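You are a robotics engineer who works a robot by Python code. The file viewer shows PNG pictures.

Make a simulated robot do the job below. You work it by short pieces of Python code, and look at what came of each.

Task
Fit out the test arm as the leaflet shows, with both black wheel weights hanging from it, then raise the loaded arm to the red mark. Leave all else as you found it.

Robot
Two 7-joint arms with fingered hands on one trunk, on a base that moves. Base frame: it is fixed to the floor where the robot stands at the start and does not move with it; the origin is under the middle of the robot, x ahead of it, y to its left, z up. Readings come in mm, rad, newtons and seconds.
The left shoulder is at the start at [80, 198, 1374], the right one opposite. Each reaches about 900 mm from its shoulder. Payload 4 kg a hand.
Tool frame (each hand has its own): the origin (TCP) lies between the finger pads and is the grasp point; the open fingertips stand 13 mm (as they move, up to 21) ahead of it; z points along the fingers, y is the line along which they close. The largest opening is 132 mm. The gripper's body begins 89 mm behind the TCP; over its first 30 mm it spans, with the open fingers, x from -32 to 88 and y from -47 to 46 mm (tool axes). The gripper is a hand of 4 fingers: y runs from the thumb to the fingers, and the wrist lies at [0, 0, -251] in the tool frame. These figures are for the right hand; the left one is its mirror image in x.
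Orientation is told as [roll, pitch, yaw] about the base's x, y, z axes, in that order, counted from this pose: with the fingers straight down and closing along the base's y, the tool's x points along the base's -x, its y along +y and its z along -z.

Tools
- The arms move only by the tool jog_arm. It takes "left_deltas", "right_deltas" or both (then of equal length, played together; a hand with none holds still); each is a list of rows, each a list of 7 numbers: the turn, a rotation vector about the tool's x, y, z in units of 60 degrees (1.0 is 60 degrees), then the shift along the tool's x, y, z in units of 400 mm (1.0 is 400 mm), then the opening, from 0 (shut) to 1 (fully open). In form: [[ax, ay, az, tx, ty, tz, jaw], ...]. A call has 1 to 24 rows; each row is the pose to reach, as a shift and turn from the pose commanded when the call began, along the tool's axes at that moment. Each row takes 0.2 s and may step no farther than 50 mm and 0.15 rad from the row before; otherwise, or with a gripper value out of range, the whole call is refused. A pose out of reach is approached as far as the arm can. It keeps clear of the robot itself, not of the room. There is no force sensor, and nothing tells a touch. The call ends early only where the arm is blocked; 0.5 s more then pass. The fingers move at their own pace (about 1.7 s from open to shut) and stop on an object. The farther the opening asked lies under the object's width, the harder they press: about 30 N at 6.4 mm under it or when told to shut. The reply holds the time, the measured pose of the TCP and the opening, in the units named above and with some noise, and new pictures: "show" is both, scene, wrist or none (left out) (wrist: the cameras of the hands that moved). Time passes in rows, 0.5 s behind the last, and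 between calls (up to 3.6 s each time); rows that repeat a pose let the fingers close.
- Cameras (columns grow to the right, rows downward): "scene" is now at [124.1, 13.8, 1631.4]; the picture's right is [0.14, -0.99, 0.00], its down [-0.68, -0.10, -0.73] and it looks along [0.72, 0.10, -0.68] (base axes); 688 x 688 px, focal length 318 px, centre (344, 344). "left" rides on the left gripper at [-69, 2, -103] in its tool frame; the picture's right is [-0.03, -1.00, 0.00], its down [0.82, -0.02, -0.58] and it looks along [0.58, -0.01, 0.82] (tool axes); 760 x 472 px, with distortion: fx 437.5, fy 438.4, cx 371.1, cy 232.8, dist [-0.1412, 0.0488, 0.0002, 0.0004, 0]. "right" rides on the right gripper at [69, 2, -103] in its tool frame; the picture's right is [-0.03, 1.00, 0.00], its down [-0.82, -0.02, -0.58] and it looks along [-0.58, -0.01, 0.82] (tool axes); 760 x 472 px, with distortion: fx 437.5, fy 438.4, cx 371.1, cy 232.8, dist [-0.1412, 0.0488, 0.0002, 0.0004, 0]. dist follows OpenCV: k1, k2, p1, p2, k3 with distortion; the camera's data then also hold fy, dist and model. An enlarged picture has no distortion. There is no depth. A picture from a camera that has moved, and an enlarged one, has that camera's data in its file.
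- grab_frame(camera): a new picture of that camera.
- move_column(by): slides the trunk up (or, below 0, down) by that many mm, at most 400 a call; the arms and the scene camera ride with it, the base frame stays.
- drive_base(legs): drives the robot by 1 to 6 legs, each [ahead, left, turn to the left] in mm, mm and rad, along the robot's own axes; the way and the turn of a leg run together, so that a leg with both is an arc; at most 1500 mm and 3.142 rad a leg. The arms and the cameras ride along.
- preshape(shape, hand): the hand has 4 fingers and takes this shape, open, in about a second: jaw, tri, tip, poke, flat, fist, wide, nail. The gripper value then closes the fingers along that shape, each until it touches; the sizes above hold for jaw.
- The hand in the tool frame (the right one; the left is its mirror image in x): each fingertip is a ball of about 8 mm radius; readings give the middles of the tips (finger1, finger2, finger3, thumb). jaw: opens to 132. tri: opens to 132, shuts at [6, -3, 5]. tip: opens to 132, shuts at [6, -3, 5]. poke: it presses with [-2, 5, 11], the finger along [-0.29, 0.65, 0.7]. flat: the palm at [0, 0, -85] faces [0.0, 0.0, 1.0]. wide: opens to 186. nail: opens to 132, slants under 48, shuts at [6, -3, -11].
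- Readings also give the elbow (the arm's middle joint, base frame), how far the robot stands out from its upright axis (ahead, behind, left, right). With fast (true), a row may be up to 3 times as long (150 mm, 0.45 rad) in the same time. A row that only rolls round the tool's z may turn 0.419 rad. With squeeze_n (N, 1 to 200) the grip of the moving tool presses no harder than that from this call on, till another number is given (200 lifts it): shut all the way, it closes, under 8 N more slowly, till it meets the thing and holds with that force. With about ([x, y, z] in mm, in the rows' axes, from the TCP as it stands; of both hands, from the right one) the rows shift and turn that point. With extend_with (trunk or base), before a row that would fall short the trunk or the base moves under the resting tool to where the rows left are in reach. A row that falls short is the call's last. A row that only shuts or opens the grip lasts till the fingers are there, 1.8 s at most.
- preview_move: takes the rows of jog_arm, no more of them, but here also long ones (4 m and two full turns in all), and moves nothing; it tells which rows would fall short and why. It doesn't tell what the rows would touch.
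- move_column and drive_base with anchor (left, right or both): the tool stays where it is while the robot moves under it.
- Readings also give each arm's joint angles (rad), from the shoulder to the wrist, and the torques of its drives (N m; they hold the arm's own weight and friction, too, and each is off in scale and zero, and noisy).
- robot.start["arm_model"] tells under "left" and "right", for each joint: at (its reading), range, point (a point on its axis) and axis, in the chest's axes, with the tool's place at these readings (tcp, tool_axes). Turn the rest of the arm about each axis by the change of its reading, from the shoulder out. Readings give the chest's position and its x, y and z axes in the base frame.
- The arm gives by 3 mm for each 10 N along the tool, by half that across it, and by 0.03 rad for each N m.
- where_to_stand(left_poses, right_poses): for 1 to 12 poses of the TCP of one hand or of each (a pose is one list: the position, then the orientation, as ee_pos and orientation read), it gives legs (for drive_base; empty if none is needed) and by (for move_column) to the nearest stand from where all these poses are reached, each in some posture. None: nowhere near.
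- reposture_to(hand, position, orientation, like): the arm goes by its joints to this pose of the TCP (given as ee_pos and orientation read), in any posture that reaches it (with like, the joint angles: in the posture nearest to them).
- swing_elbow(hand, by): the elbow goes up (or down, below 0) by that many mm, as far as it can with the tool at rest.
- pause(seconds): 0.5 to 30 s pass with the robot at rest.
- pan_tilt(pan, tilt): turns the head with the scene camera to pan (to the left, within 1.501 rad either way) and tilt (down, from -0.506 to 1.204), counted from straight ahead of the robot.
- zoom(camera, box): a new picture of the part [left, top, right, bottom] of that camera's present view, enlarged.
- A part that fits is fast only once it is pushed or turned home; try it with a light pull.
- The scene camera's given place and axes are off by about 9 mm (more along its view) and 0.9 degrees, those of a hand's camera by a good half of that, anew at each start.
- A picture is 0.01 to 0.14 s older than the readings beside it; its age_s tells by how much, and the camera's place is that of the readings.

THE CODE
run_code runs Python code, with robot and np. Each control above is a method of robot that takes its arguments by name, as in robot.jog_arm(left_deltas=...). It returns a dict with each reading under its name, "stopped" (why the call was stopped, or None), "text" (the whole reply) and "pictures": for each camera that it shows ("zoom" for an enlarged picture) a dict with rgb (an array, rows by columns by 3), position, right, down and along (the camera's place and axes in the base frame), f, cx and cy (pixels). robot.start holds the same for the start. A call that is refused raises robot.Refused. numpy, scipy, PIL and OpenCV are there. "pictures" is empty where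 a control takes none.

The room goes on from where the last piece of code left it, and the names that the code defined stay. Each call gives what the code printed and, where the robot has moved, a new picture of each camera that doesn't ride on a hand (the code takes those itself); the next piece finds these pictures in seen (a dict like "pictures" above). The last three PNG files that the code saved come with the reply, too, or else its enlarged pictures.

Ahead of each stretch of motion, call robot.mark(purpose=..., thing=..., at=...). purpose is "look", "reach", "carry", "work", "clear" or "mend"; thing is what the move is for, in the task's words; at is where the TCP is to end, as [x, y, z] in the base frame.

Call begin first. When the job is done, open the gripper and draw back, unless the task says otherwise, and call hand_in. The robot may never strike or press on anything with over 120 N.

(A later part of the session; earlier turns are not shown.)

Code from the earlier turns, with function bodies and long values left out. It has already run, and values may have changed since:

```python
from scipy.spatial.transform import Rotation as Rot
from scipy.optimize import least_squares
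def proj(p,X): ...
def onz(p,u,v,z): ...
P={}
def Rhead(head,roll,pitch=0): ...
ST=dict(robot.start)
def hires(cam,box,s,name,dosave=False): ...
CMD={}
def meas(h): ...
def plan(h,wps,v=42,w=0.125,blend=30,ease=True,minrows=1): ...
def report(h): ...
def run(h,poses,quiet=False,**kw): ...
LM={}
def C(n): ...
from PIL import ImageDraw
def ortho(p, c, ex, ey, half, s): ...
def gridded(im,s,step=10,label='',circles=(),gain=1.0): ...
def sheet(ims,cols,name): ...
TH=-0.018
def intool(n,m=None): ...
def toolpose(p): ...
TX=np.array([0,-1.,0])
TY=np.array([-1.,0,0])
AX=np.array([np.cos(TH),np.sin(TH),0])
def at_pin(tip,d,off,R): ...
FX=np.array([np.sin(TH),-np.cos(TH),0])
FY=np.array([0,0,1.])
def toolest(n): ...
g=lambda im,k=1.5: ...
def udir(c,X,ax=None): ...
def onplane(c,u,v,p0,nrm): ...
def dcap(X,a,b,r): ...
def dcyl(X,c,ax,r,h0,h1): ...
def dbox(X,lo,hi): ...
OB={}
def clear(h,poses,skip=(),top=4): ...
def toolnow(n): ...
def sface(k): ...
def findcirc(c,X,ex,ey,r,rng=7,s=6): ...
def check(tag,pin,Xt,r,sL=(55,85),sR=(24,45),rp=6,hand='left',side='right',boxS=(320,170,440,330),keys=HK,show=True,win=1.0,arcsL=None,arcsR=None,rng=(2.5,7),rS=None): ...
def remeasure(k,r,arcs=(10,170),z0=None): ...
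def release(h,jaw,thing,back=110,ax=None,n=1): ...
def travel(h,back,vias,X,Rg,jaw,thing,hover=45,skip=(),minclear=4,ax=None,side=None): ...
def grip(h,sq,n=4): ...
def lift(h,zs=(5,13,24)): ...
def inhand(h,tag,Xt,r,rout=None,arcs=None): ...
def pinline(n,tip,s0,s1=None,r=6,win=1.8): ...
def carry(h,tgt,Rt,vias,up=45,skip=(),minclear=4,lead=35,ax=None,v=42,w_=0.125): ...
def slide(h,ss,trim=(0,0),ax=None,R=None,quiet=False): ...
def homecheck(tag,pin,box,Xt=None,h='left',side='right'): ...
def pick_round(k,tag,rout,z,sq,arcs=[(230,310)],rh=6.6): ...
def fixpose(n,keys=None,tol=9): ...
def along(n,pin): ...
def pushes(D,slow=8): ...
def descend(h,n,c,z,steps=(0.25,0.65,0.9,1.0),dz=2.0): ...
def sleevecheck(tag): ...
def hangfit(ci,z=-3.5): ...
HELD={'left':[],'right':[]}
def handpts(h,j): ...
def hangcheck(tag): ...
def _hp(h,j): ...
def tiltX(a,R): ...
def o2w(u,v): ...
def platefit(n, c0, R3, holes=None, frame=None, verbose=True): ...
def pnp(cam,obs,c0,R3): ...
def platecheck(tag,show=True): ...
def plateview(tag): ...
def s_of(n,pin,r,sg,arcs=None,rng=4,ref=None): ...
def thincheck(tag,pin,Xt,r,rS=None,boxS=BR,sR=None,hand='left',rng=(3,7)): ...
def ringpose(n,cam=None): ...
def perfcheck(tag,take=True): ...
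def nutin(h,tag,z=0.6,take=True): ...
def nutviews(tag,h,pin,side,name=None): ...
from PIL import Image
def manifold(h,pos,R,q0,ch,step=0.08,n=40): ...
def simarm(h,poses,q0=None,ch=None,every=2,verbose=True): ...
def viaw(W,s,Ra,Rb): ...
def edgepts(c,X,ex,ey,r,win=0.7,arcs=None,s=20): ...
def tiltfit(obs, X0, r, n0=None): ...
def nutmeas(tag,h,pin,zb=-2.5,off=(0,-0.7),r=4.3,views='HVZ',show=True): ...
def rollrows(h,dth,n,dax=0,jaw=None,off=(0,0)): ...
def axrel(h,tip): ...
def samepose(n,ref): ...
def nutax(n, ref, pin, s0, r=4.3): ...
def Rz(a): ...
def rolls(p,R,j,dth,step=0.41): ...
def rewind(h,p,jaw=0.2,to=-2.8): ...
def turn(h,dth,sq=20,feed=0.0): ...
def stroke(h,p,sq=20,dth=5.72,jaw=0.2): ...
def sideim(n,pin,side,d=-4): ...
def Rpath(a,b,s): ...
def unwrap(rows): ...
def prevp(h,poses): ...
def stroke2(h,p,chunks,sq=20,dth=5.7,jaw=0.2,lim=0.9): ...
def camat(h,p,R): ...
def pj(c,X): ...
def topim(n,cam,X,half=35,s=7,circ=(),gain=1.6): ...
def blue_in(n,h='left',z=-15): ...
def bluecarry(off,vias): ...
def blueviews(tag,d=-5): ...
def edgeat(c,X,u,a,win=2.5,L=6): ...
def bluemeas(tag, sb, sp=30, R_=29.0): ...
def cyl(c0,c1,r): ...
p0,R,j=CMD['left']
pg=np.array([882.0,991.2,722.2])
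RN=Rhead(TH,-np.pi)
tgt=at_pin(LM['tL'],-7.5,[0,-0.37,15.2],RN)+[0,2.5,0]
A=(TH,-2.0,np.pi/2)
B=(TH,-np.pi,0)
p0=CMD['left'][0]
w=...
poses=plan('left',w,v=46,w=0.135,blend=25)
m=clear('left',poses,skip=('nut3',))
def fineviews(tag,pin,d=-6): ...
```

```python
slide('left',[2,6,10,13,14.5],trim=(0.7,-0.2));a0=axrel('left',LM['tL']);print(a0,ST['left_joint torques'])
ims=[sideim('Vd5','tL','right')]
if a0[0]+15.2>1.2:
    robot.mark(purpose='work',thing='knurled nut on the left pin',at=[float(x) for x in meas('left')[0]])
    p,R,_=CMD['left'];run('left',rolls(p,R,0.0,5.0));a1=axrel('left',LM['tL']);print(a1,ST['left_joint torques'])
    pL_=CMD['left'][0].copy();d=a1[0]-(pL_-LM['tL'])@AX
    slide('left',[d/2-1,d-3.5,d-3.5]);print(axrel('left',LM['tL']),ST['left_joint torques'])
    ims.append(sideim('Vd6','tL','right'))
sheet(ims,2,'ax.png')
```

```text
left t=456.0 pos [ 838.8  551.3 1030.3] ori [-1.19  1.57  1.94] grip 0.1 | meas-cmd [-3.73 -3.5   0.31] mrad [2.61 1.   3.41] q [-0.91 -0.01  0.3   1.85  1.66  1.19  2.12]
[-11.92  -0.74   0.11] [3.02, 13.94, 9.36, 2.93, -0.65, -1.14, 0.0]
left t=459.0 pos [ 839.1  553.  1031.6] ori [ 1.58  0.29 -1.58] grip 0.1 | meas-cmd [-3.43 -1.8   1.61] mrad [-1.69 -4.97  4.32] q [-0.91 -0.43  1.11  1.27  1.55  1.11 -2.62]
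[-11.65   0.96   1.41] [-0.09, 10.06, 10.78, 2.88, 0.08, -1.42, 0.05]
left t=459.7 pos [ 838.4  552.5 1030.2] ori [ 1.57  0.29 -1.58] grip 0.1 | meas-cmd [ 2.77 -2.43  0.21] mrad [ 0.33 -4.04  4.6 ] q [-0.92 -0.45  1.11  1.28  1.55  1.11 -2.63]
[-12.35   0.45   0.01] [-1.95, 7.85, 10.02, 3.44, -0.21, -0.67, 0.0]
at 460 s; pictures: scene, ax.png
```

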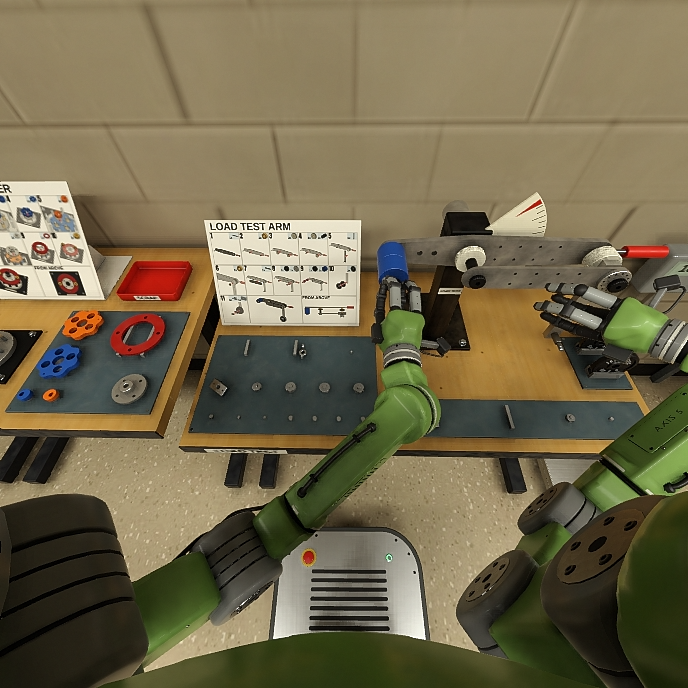

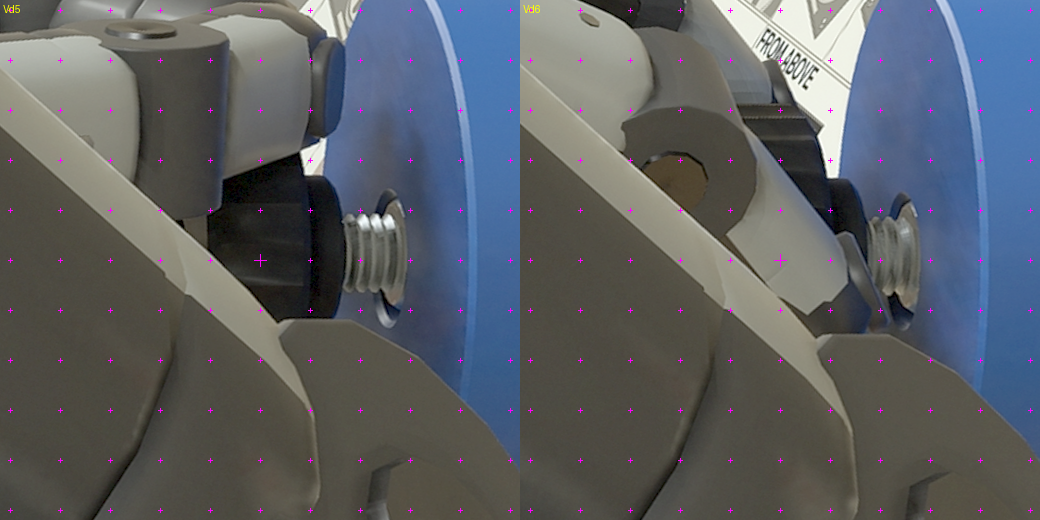

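```python
HELD['left']=[]
pLc=LM['tL']+np.array([2.4,0.0])@np.stack([-FX,FY]);ims=[]
for k,d in enumerate((-10.8,-9.6,-8.5,-7.5)):
    done=stroke2('left',pLc+d*AX,(5.7,),lim=0.5);print(axrel('left',LM['tL']));ims.append(sideim('Ve%d'%k,'tL','right'))
    if done: break
sheet([i[:,150:] for i in ims],4,'ax.png')
```

```text
turned 5.7 torque 0.02 lag 0.005 q7 -2.60
[-6.37  1.96  0.11]
  turned 5.7 torque 0.02 lag 0.004 q7 -2.60
[-6.16  1.46  0.31]
  turned 5.7 torque -0.02 lag 0.001 q7 -2.60
[-4.47  1.99  1.11]
  turned 5.7 torque -0.02 lag 0.005 q7 -2.61
[-5.18  2.28  1.11]
at 493 s; pictures: scene, ax.png
```

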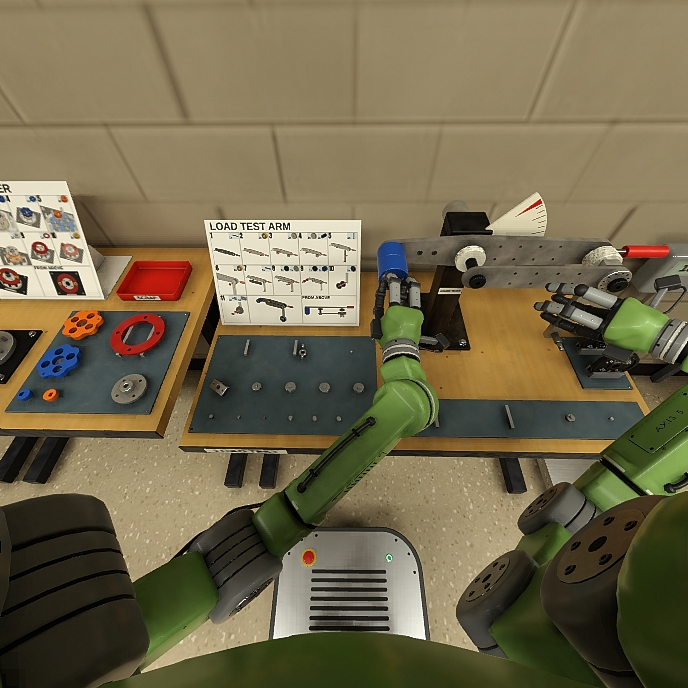

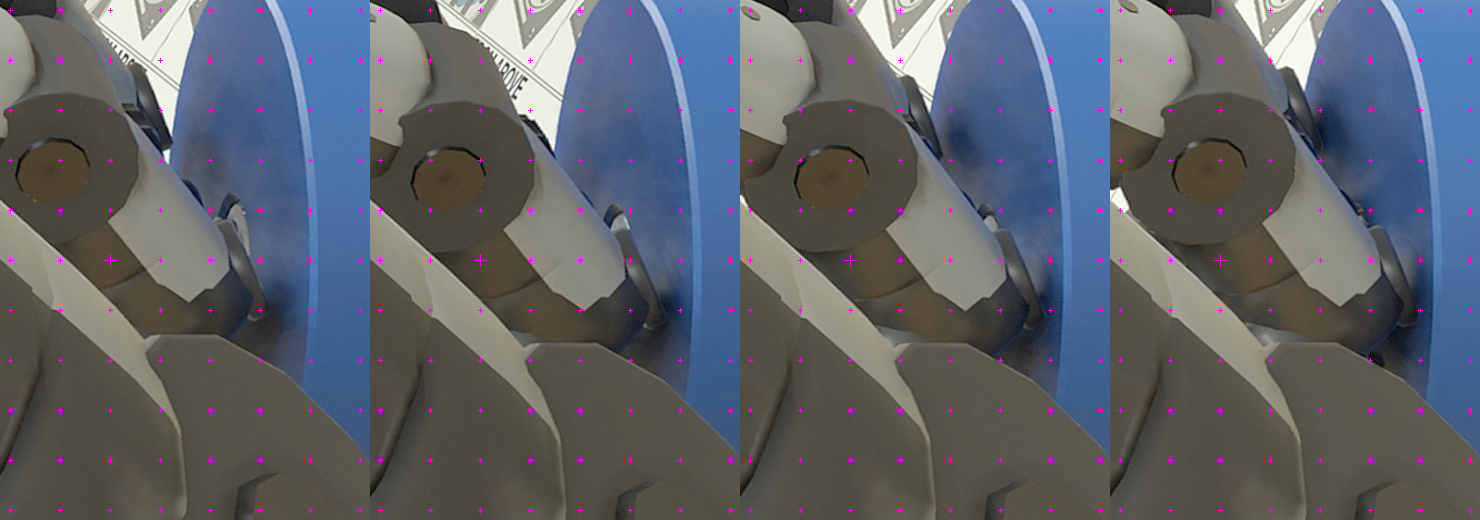

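```python
ims=[]
for k,(d,chs_) in enumerate(((-6.8,(2.7,1.5,1.5)),(-6.5,(1.2,1.1,1.1,1.15,1.15)))):
    done=stroke2('left',pLc+d*AX,chs_,lim=0.55,sq=22);print(axrel('left',LM['tL']),ST['left_fingertips']);ims.append(sideim('Vf%d'%k,'tL','right'))
    if done: break
hires('left',[190,0,570,354],2,'Hf');ims.append(g(P['Hf']['rgb'],1.6)[150:670,120:640])
sheet(ims,3,'ax.png')
```

```text
turned 2.7 torque 0.00 lag 0.006 q7 0.20
  turned 1.5 torque -0.07 lag 0.006 q7 -1.21
  turned 1.5 torque -0.02 lag 0.001 q7 -2.57
[-4.08  2.6   1.11] [[-18.4, 8.6, 4.0], [17.5, 1.3, 1.4], [17.7, -5.5, 3.8], [-19.7, -2.3, 3.4]]
  turned 1.2 torque -0.18 lag 0.003 q7 1.65
  turned 1.1 torque -0.17 lag 0.006 q7 0.58
  turned 1.1 torque -0.38 lag -0.004 q7 -0.45
  turned 1.1 torque -0.41 lag -0.012 q7 -1.52
  turned 1.1 torque -0.07 lag -0.001 q7 -2.58
[-10.69   2.68   3.61] [[-17.8, 9.1, 6.3], [18.4, -2.2, 1.3], [18.2, -8.4, 4.3], [-20.1, 5.5, 0.6]]
at 515 s; pictures: scene, ax.png
```

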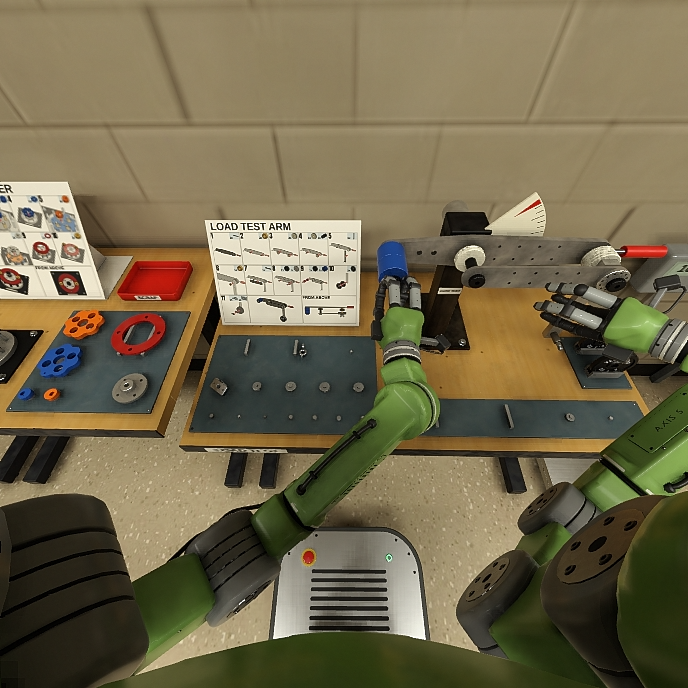

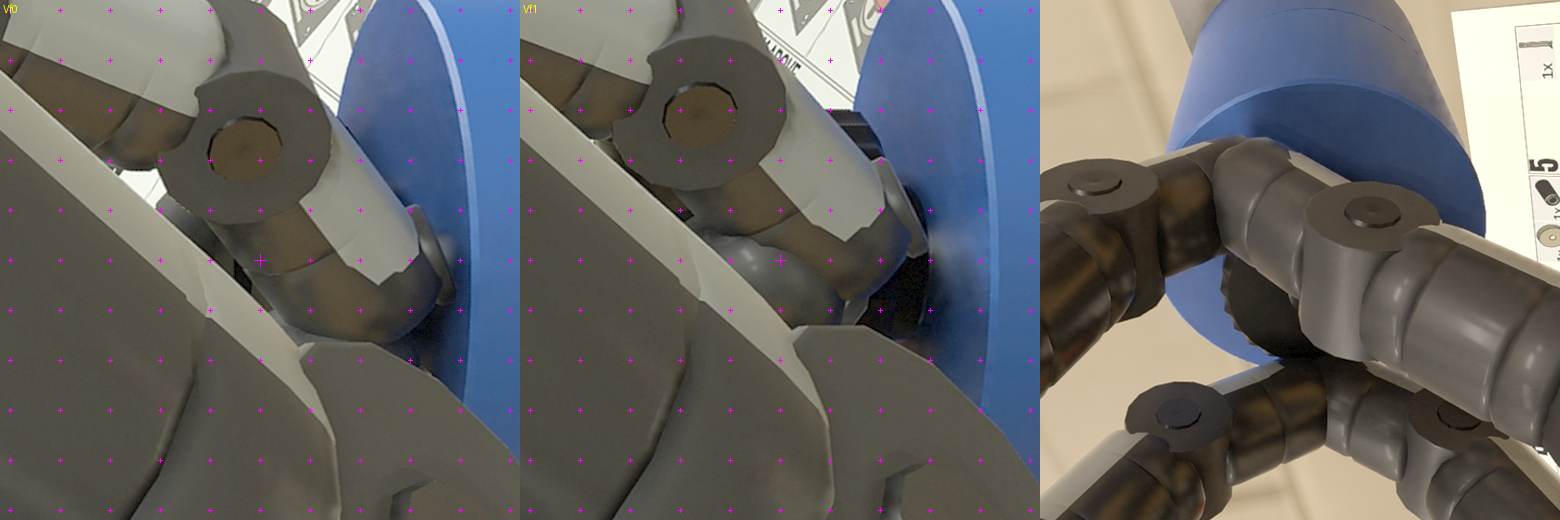

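```python
p,R,_=CMD['left'];p1=pLc-8.5*AX+[0,-0.4,0.4];p2=pLc-5.8*AX+[0,-0.4,0.4]
run('left',[(p1,R,0.0),(p1,R,0.2)]+rolls(p1,R,0.2,-1.6),quiet=True);R=CMD['left'][1]
run('left',[(p2,R,0.2),(p2,R,0.0),(p2,R,0.0)]+[(p2,R@Rz(a),0.0) for a in(0.25,0.55,0.75)],squeeze_n=26)
print(ST['left_joint torques'],axrel('left',LM['tL']),ST['left_fingertips'])
if abs(ST['left_joint torques'][6])<0.5:
    R=CMD['left'][1];run('left',[(p2,R@Rz(a),0.0) for a in(0.25,0.45)]);print(ST['left_joint torques'],axrel('left',LM['tL']),ST['left_fingertips'])
hires('left',[190,0,570,354],2,'Hf');sheet([sideim('Vf3','tL','right'),g(P['Hf']['rgb'],1.6)[150:670,120:640]],2,'ax.png')
```

```text
left t=519.7 pos [ 846.   554.5 1030.3] ori [ 1.57 -0.57 -1.59] grip 0.7 | meas-cmd [ 1.02  0.57 -0.29] mrad [-8.63 -0.87  2.44] q [-0.89 -0.4   1.06  1.31  1.58  1.1  -1.79]
[-2.81, 11.98, 11.23, 3.62, -0.5, -2.09, -0.2] [-4.78  2.59  0.11] [[-17.7, 9.5, 3.8], [18.1, 0.2, 1.5], [17.2, -5.0, 1.7], [-19.7, 2.8, 0.8]]
left t=520.6 pos [ 845.1  554.7 1031.6] ori [ 1.57 -0.12 -1.59] grip 0.0 | meas-cmd [0.12 0.77 1.01] mrad [-10.65  -1.99  -1.94] q [-0.89 -0.45  1.16  1.23  1.57  1.08 -2.2 ]
[-2.71, 9.26, 10.34, 3.25, 0.17, -1.76, -0.24] [-5.69  2.77  1.41] [[-18.4, 10.2, 4.6], [18.1, 0.2, 1.5], [17.6, -5.6, 2.9], [-20.4, 6.6, 0.0]]
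at 521 s; pictures: scene, ax.png
```

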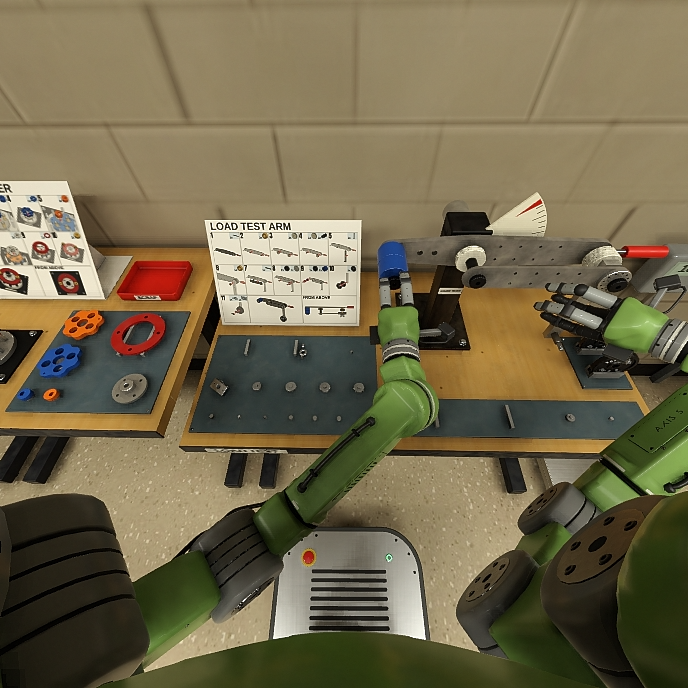

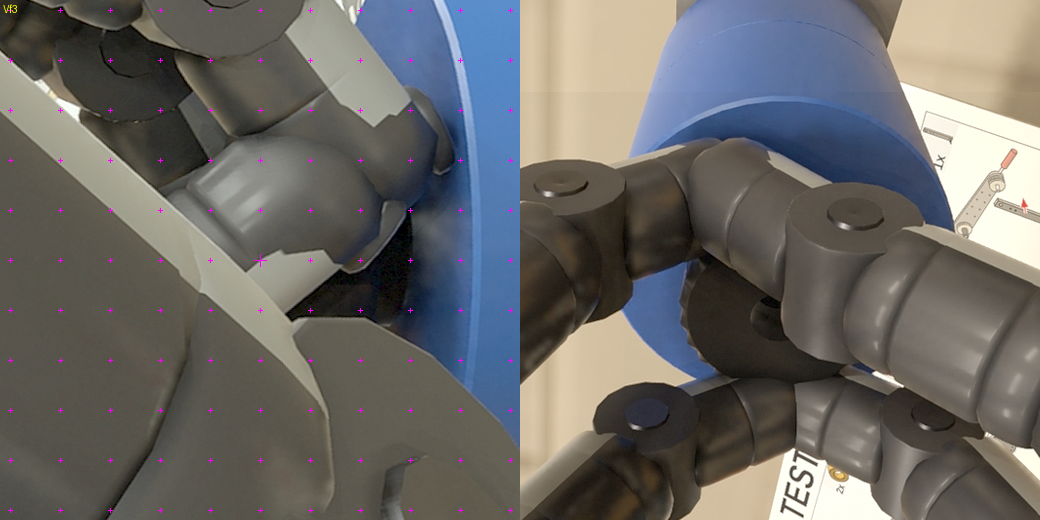

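```python
p,R,_=CMD['left'];p1=LM['tL']+np.array([0.4,0.2])@np.stack([-FX,FY])-7.4*AX
run('left',[(p,R,0.2),(p1,R,0.2)]+rolls(p1,R,0.2,-1.2),quiet=True);R=CMD['left'][1];print(axrel('left',LM['tL']))
hires('left',[253,130,507,288],3,'Hg0');c0=nutin('left','g0',z=0.3)
run('left',[(p1,R,0.0),(p1,R,0.0),(p1+2.2*AX,R,0.0)],squeeze_n=26);print(ST['left_fingertips'])
p2=CMD['left'][0]
for k in range(3):
    R=CMD['left'][1];run('left',[(p2,R@Rz(a),0.0) for a in((0.2,0.45) if k==0 else (0.15,0.3))],quiet=True);print(ST['left_joint torques'],axrel('left',LM['tL']),ST['left_fingertips'])
    if abs(ST['left_joint torques'][6])>0.6: break
hires('left',[253,130,507,288],3,'Hg1');sheet([g(P['Hg0']['rgb'],1.6),g(P['Hg1']['rgb'],1.6)],2,'ax.png')
```

```text
[-6.43 -0.64 -1.89]
nut hole in tool [0.75 2.72 0.3 ] r 4.35 e 0.02
left t=525.1 pos [ 845.3  552.7 1029.4] ori [ 1.57 -1.31 -1.59] grip 4.6 | meas-cmd [-0.24  0.38 -0.99] mrad [ 1.4   0.69 -2.91] q [-0.9  -0.3   0.86  1.46  1.62  1.12 -1.13]
[[-18.1, 7.7, 2.8], [18.1, 7.2, 2.8], [18.0, -4.1, 3.4], [-19.8, -1.8, 1.9]]
[-2.47, 12.72, 11.56, 3.93, -0.35, -2.39, -0.1] [-5.26  1.18 -0.69] [[-18.5, 11.3, 4.8], [17.8, 4.6, 4.1], [18.1, -6.9, 5.4], [-20.6, 0.0, 2.0]]
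[-3.24, 12.36, 11.62, 4.38, -0.59, -2.54, -0.19] [-4.78  2.69 -1.29] [[-18.6, 10.8, 3.8], [18.6, 0.7, 2.5], [17.9, -5.8, 4.5], [-20.8, 2.9, 0.3]]
[-4.08, 11.23, 11.25, 3.39, 0.19, -2.62, -0.36] [-5.08  2.28  0.51] [[-17.8, 10.6, 4.0], [18.0, -1.1, 2.4], [17.9, -5.8, 4.5], [-21.1, 6.3, -1.4]]
at 528 s; pictures: scene, ax.png
```

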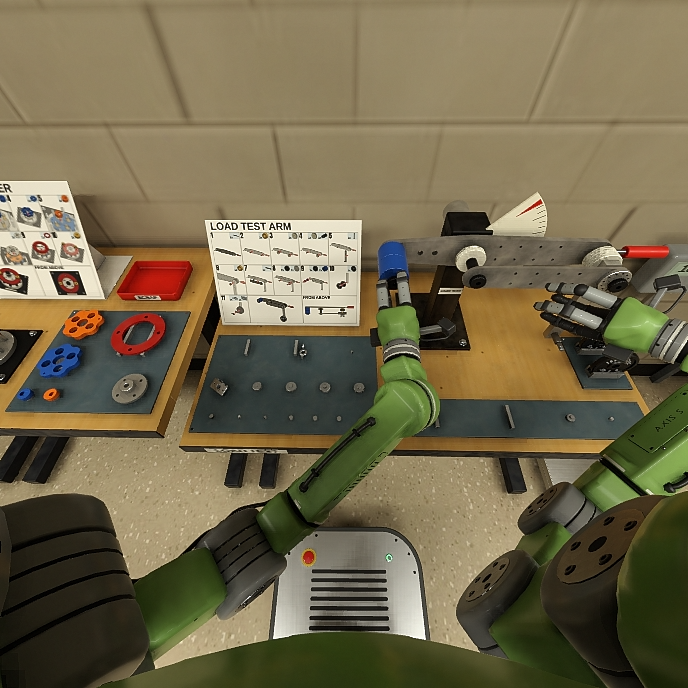

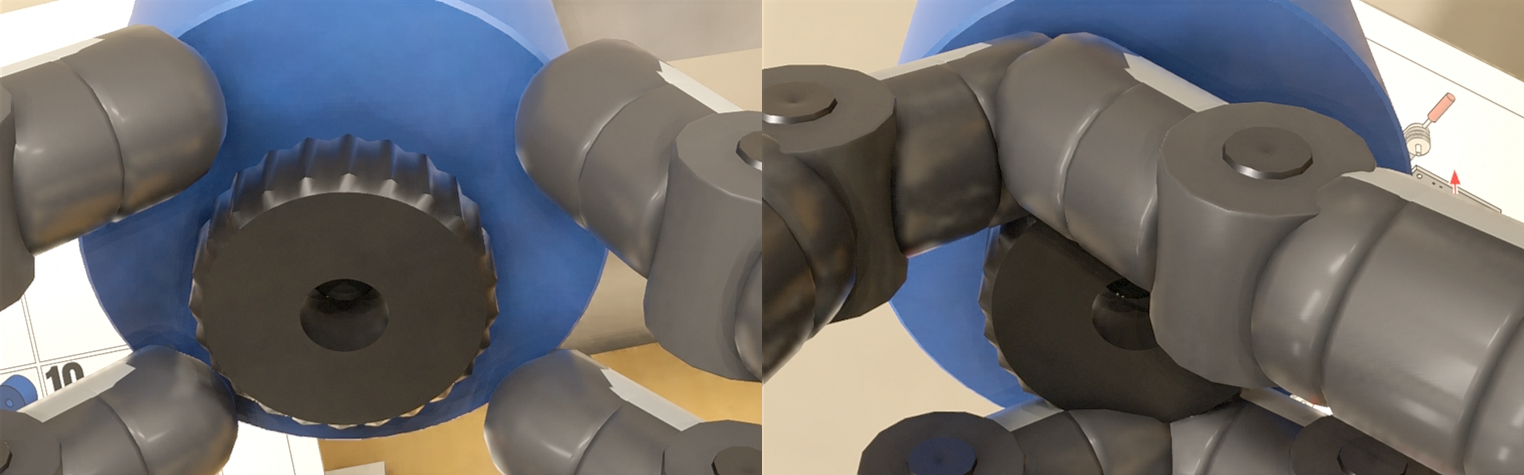

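```python
hires('scene',[206,375,234,403],24,'Zr4');
a=P['Zr4']['rgb'];b=P['Lrect1']['rgb'];print(a.shape,b.shape)
def ticks(im,st=50):
    I=Image.fromarray(im);d=ImageDraw.Draw(I)
    for x in range(0,im.shape[1],st):
        for y in range(0,im.shape[0],st): d.line([x-2,y,x+2,y],fill=(255,0,255));d.line([x,y-2,x,y+2],fill=(255,0,255))
    return np.array(I)
Image.fromarray(ticks(g(a,1.3))).save('a.png');Image.fromarray(ticks(g(b,1.2))).save('b.png')
```

```text
(688, 688, 3) (475, 760, 3)
at 528 s; pictures: a.png, b.png
```

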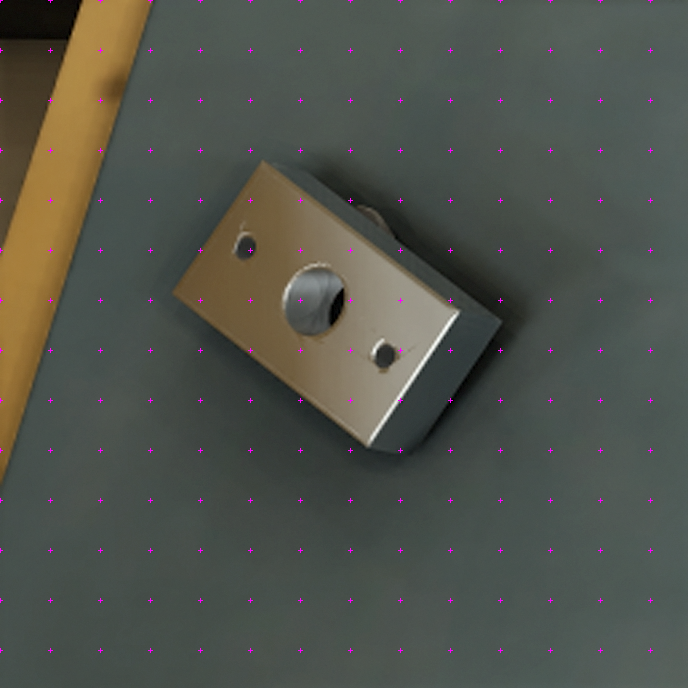

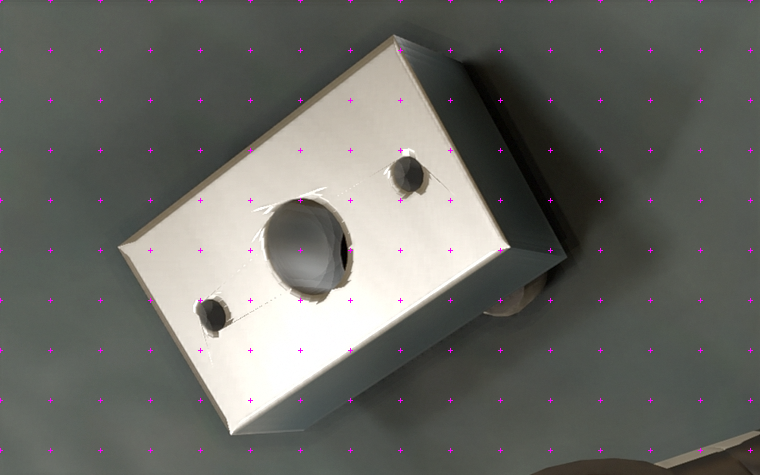

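```python
obsW=[('Zr4',(1,1,0),(263,160)),('Zr4',(-1,1,0),(461,310)),('Zr4',(-1,-1,0),(369,447)),('Zr4',(1,-1,0),(173,292)),('Zr4',(-1,1,1),(502,322)),('Zr4',(0,0,0),(314,300)),
 ('Lrect1',(1,1,0),(511,247)),('Lrect1',(1,-1,0),(394,35)),('Lrect1',(-1,1,0),(231,435)),('Lrect1',(-1,-1,0),(118,247)),('Lrect1',(1,1,1),(567,257)),('Lrect1',(-1,1,1),(305,430)),('Lrect1',(0,0,0),(307,248))]
def boxfit(obs,x0,fixdim=None):
    def f(x):
        R=Rot.from_rotvec(x[3:6]).as_matrix();d=x[6:9] if fixdim is None else fixdim;res=[]
        for n,k,uv in obs:
            X=x[:3]+R@np.array([k[0]*d[0]/2,-k[1]*d[1]/2,-k[2]*d[2]]);c=C(n)
            res+=list((proj(c,X)-uv)*np.linalg.norm(X-c['position'])/c['f'])
        return np.array(res)
    so=least_squares(f,x0);print(so.x.round(3),'rms %.2f'%np.sqrt((so.fun**2).mean()));return so.x
xw=boxfit(obsW,[789,982,721,0,0,1.0,46,26,12])
RW=Rot.from_rotvec(xw[3:6]).as_matrix();print(RW.round(3))
for k in((1,1),(1,-1),(-1,1),(-1,-1)): print(k,xw[:3]+RW@[k[0]*xw[6]/2,k[1]*xw[7]/2,0],xw[:3]+RW@[k[0]*xw[6]/2,k[1]*xw[7]/2,-xw[8]])
hires('scene',[215,292,258,324],16,'leaf11');Image.fromarray(P['leaf11']['rgb']).save('a.png')
```

```text
[788.41 981.   722.76  -0.37  -0.19   0.94  47.96  25.88  12.12] rms 0.15
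[[ 0.58 -0.75 -0.31]
 [ 0.81  0.54  0.23]
 [-0.   -0.39  0.92]]
(1, 1) [ 792.7  1007.43  717.7 ] [ 796.49 1004.68  706.52]
(1, -1) [812.1  993.53 727.7 ] [815.89 990.78 716.53]
(-1, 1) [764.73 968.48 717.81] [768.52 965.72 706.63]
(-1, -1) [784.13 954.57 727.82] [787.92 951.82 716.64]
at 528 s; pictures: a.png
```

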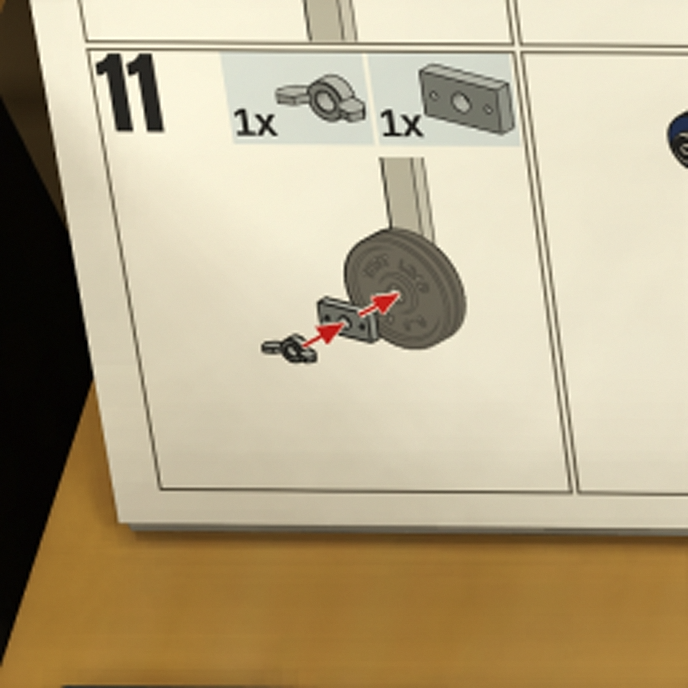

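```python
OB.pop('nut3');OB['nutLL']=cyl(LM['tL']-7*AX,LM['tL']+8*AX,15)
lW=RW[:,0].copy();lW[2]=0;lW/=np.linalg.norm(lW);wW=np.array([-lW[1],lW[0],0]);cW=xw[:3]+RW@[0,0,-xw[8]/2];print(lW,wW,cW)
p,R,_=CMD['left'];rollnow=Rot.from_matrix(Rhead(TH,0).T@R).as_rotvec()[2];print(rollnow)
robot.mark(purpose='clear',thing='knurled nut on the left pin',at=[float(x) for x in p-40*AX])
p1=p-2.2*AX;run('left',[(p,R,0.25)],quiet=True)
X=np.r_[(cW+12*wW)[:2],721.];A=(TH,rollnow,0);B=(TH,-(np.arctan2(lW[1],lW[0])-TH),np.pi/2);Rg=Rhead(*B);print(Rg[:,0],Rg[:,1])
w=[(p1-38*AX,R,0.25),(np.array([790,690,975.]),Rpath(A,B,0.33),0.46),(np.array([790,870,875.]),Rpath(A,B,0.75),0.46),(X+[-3,0,75],Rg),(X+[-1,1,45],Rg)]
poses=[(p1-4*AX,R,0.25)]+plan('left',w,v=46,w=0.138,blend=15);simarm('left',poses,every=4);m=clear('left',poses[1:],skip=('rect',))
if m>4 and prevp('left',poses):
    robot.mark(purpose='reach',thing='rectangular washer',at=[float(x) for x in X])
    run('left',poses+[poses[-1]])
    hires('left',[190,0,570,354],2,'Lw2')
    sheet([g(P['Lw2']['rgb'],1.2),gridded(ortho(C('Lw2'),np.r_[cW[:2],716],-wW,lW,35,10),10,step=5,gain=1.3),sideim('Vf9','tL','right')],3,'ax.png')
    I=Image.open('ax.png');I.thumbnail((1900,700));I.save('ax.png')
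```

```text
[0.58 0.81 0.  ] [-0.81  0.58  0.  ] [790.31 979.63 717.17]
1.308407346410207
[-0.58 -0.81  0.  ] [-0.81  0.58 -0.  ]
0 [ 839.  552. 1030.] [-0.9  -0.42  1.07  1.31  1.58  1.1  -2.1 ] e 0.0 m 0.59 rear [  35.  251. -153.] elb [404. 789. 947.]
4 [ 799.  612. 1006.] [-0.89 -0.63  1.13  1.57  1.74  1.36 -2.08] e 0.0 m 0.53 rear [  16.  273. -136.] elb [375. 826. 947.]
8 [790. 696. 971.] [-0.59 -0.73  1.12  1.82  2.17  1.56 -2.08] e 0.0 m 0.42 rear [ -15.  259. -125.] elb [354. 845. 946.]
12 [790. 783. 923.] [-0.27 -0.64  1.13  1.76  2.28  1.92 -2.06] e 0.0 m 0.52 rear [ -18.  223. -135.] elb [377. 834. 947.]
16 [790. 870. 875.] [ 0.1  -0.46  1.16  1.5   2.36  2.27 -2.1 ] e 0.0 m 0.50 rear [   4.  190. -150.] elb [426. 843. 957.]
20 [780. 963. 812.] [ 0.3  -0.22  1.13  1.07  2.21  2.44 -1.97] e 0.0 m 0.42 rear [  44.  186. -164.] elb [479. 872. 974.]
22 [780. 988. 766.] [ 0.35 -0.1   0.99  0.96  2.27  2.35 -1.84] e 0.0 m 0.52 rear [  63.  191. -167.] elb [495. 884. 968.]
clearance: ['nutLL 14 (tip, row 0)', 'blues 23 (tip, row 0)', 'pinL 25 (tip, row 0)', 'table 46 (tip, row 21)']
23 rows; every row is in reach
left t=534.7 pos [778.2 987.1 767.6] ori [ 0.   -0.    0.94] grip 59.6 | meas-cmd [-1.36 -0.53  1.6 ] mrad [ 1.4   0.23 -3.06] q [ 0.35 -0.17  1.13  0.85  2.31  2.28 -1.8 ]
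at 535 s; pictures: scene, ax.png
```

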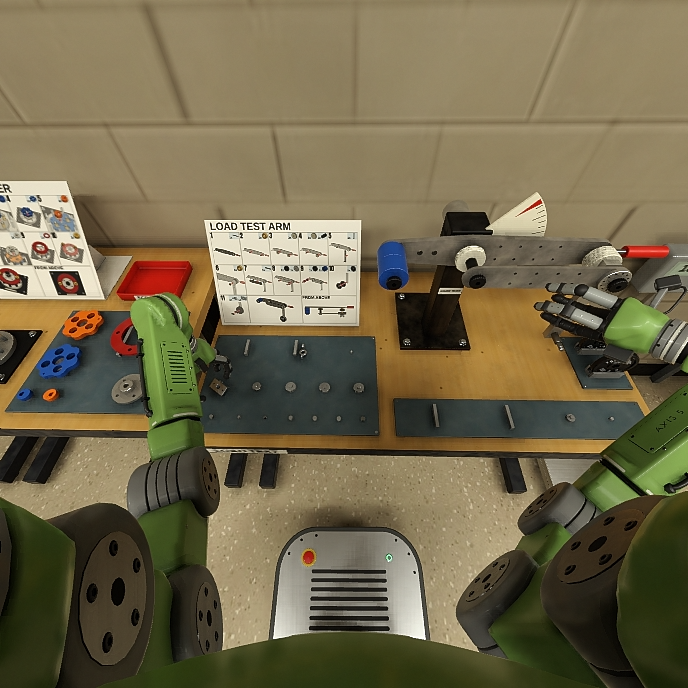

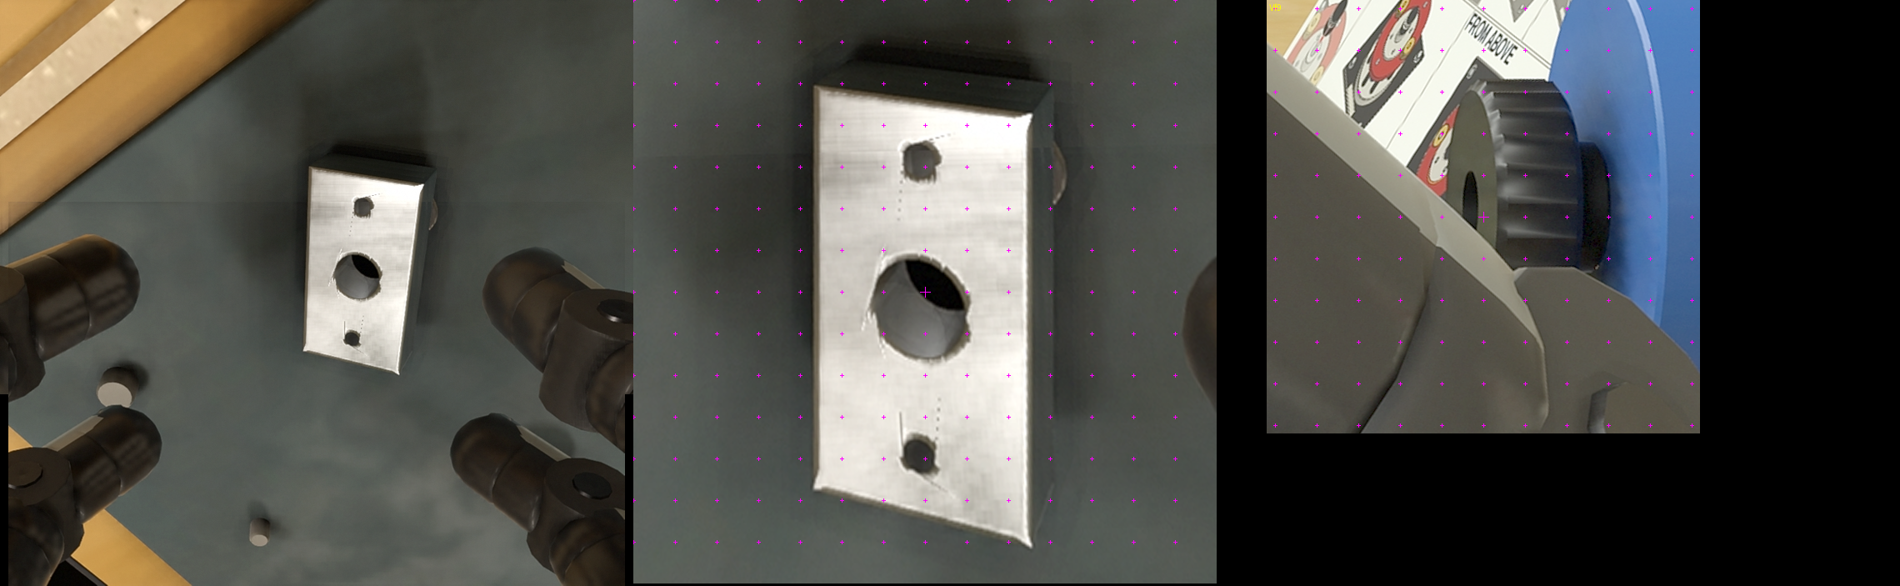

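```python
sc=1900/2280
c=C('Lw2')
for nm,uv,z in(('peg1',(115/sc,394/sc),713),('peg2',(260/sc,539/sc),714),('pegW edge',(438/sc,216/sc),714)):
    Xp=onz(c,*uv,z);print(nm,Xp,'l,w',(Xp-cW)@lW,(Xp-cW)@wW)
obs2=[('Lw2',(1,-1,0),(309/sc,167/sc)),('Lw2',(1,1,0),(423/sc,182/sc)),('Lw2',(-1,1,0),(399/sc,375/sc)),('Lw2',(-1,-1,0),(304/sc,351/sc)),('Lw2',(1,1,1),(436/sc,168/sc))]
x2=boxfit(obs2,xw,fixdim=xw[6:9]);print('shift l,w',(x2[:3]-xw[:3])@lW,(x2[:3]-xw[:3])@wW)
t=toolpose(P['Lw2'])[0];print('tool l,w',(t-cW)@lW,(t-cW)@wW,'cmd',(CMD['left'][0]-cW)@lW,(CMD['left'][0]-cW)@wW,ST['left_fingertips'])
Image.fromarray(gridded(ortho(c,np.r_[(cW+20*wW)[:2],713],-wW,lW,60,7),7,step=10,gain=1.5)).save('ax.png')
```

```text
peg1 [713.25 984.73 713.  ] l,w -40.80058525250603 65.56801841758237
peg2 [712.75 915.32 714.  ] l,w -97.47651995712229 25.496753171257257
pegW edge [812.24 980.12 714.  ] l,w 13.188237831351808 -17.526034657591623
[789.75 981.2  721.82  -0.39  -0.18   0.94  47.96  25.88  12.12] rms 0.12
shift l,w 0.935768893024085 -0.9730426663485738
tool l,w -0.6785461304944099 12.853786223354366 cmd 0.22902365357744262 13.395545830885542 [[-18.2, 37.9, 6.2], [17.8, 37.8, 6.1], [18.2, -38.4, 4.3], [-18.1, -38.2, 4.6]]
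at 535 s; pictures: ax.png
```

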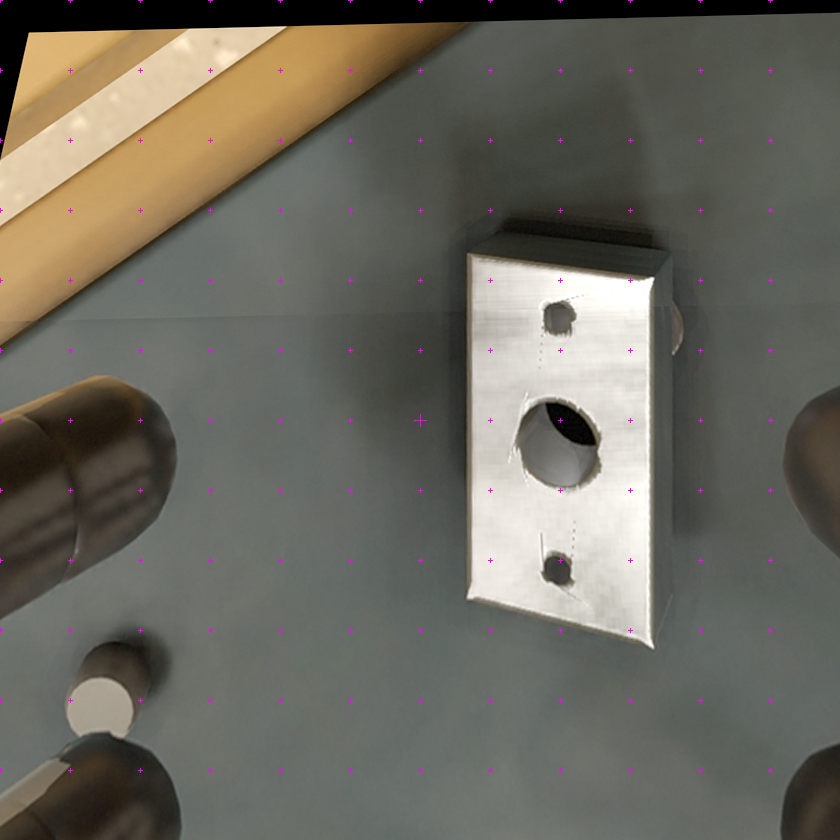

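```python
p0,R,j=CMD['left']
def wp(w_,op,z,l=1.0): return (np.r_[(cW+w_*wW+l*lW)[:2],z],R,op/132)
run('left',[wp(12.5,60.7,755),wp(12.3,60.7,738),wp(12.3,60.7,729),wp(15.3,51,727.8),wp(19,43,727),wp(22.5,36,726.2),wp(24.5,31,723.2),wp(24.7,31,720.8)])
print(ST['left_fingertips'])
hires('left',[190,0,570,354],2,'Lw3');ci=intool('Lw3')
sheet([g(P['Lw3']['rgb'],1.2),gridded(ortho(ci,[0,0,2.0],TX,TY,35,10),10,step=5,gain=1.3)],2,'ax.png');print(TX,TY)
```

```text
left t=537.5 pos [771.1 992.2 720.4] ori [ 0.   -0.    0.94] grip 27.9 | meas-cmd [ 0.27 -2.65 -0.4 ] mrad [ 1.4   0.23 -3.06] q [ 0.36 -0.16  1.01  0.87  2.4   2.13 -1.73]
[[-18.0, 19.8, 5.2], [17.9, 18.3, 5.1], [17.6, -21.4, 3.3], [-19.1, -20.5, 5.9]]
[ 0. -1.  0.] [-1.  0.  0.]
at 538 s; pictures: scene, ax.png
```

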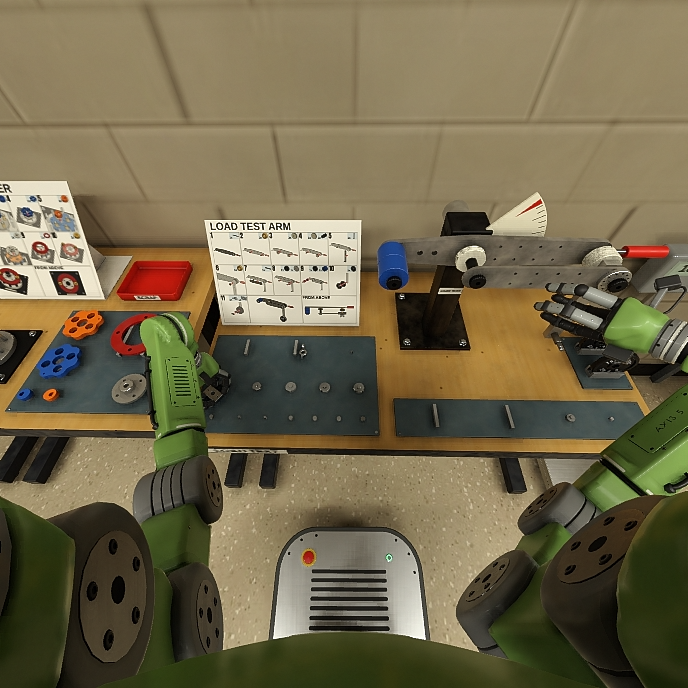

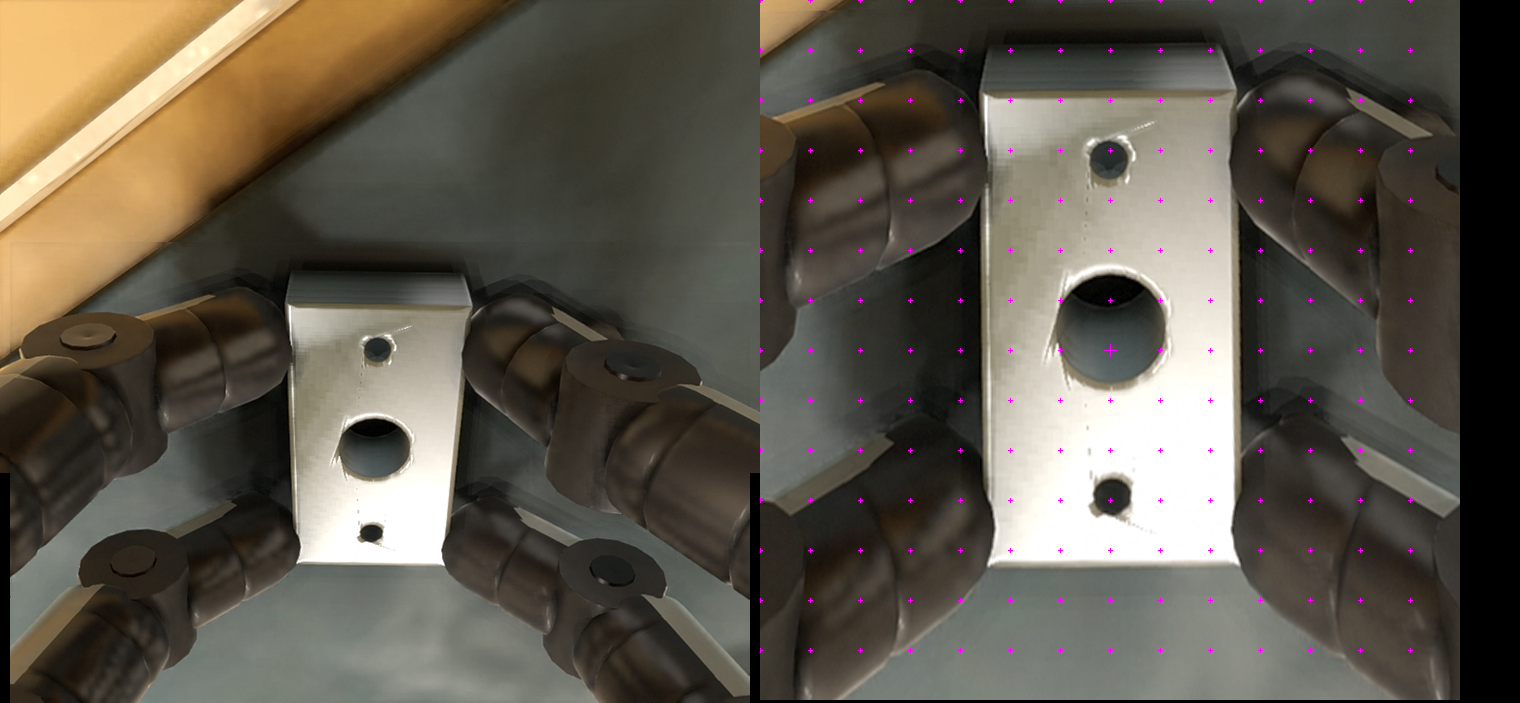

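```python
grip('left',18,n=2)
robot.mark(purpose='carry',thing='rectangular washer',at=[815.0,132.0,830.0])
lift('left',(5,13,26));report('left')
hires('left',[253,110,507,300],3,'Lw4');ci=intool('Lw4')
sheet([g(P['Lw4']['rgb'],1.0),gridded(ortho(ci,[0,0,2.0],TX,TY,30,12),12,step=5,gain=1.0)],2,'ax.png')
```

```text
left t=538.6 pos [770.5 993.  718.2] ori [ 0.   -0.    0.94] grip 27.9 | meas-cmd [-0.33 -1.85 -2.6 ] mrad [ 1.4   0.23 -3.06] q [ 0.36 -0.16  1.01  0.87  2.4   2.13 -1.72]
[[-17.8, 17.8, 3.0], [17.8, 16.7, 3.1], [18.8, -19.0, 2.7], [-18.2, -19.2, 4.1]]
left t=539.5 pos [770.6 993.6 745.9] ori [ 0.   -0.    0.94] grip 27.9 | meas-cmd [-0.23 -1.25 -0.9 ] mrad [ 1.4   0.23 -3.06] q [ 0.36 -0.18  1.08  0.87  2.35  2.22 -1.78]
at 540 s; pictures: scene, ax.png
```

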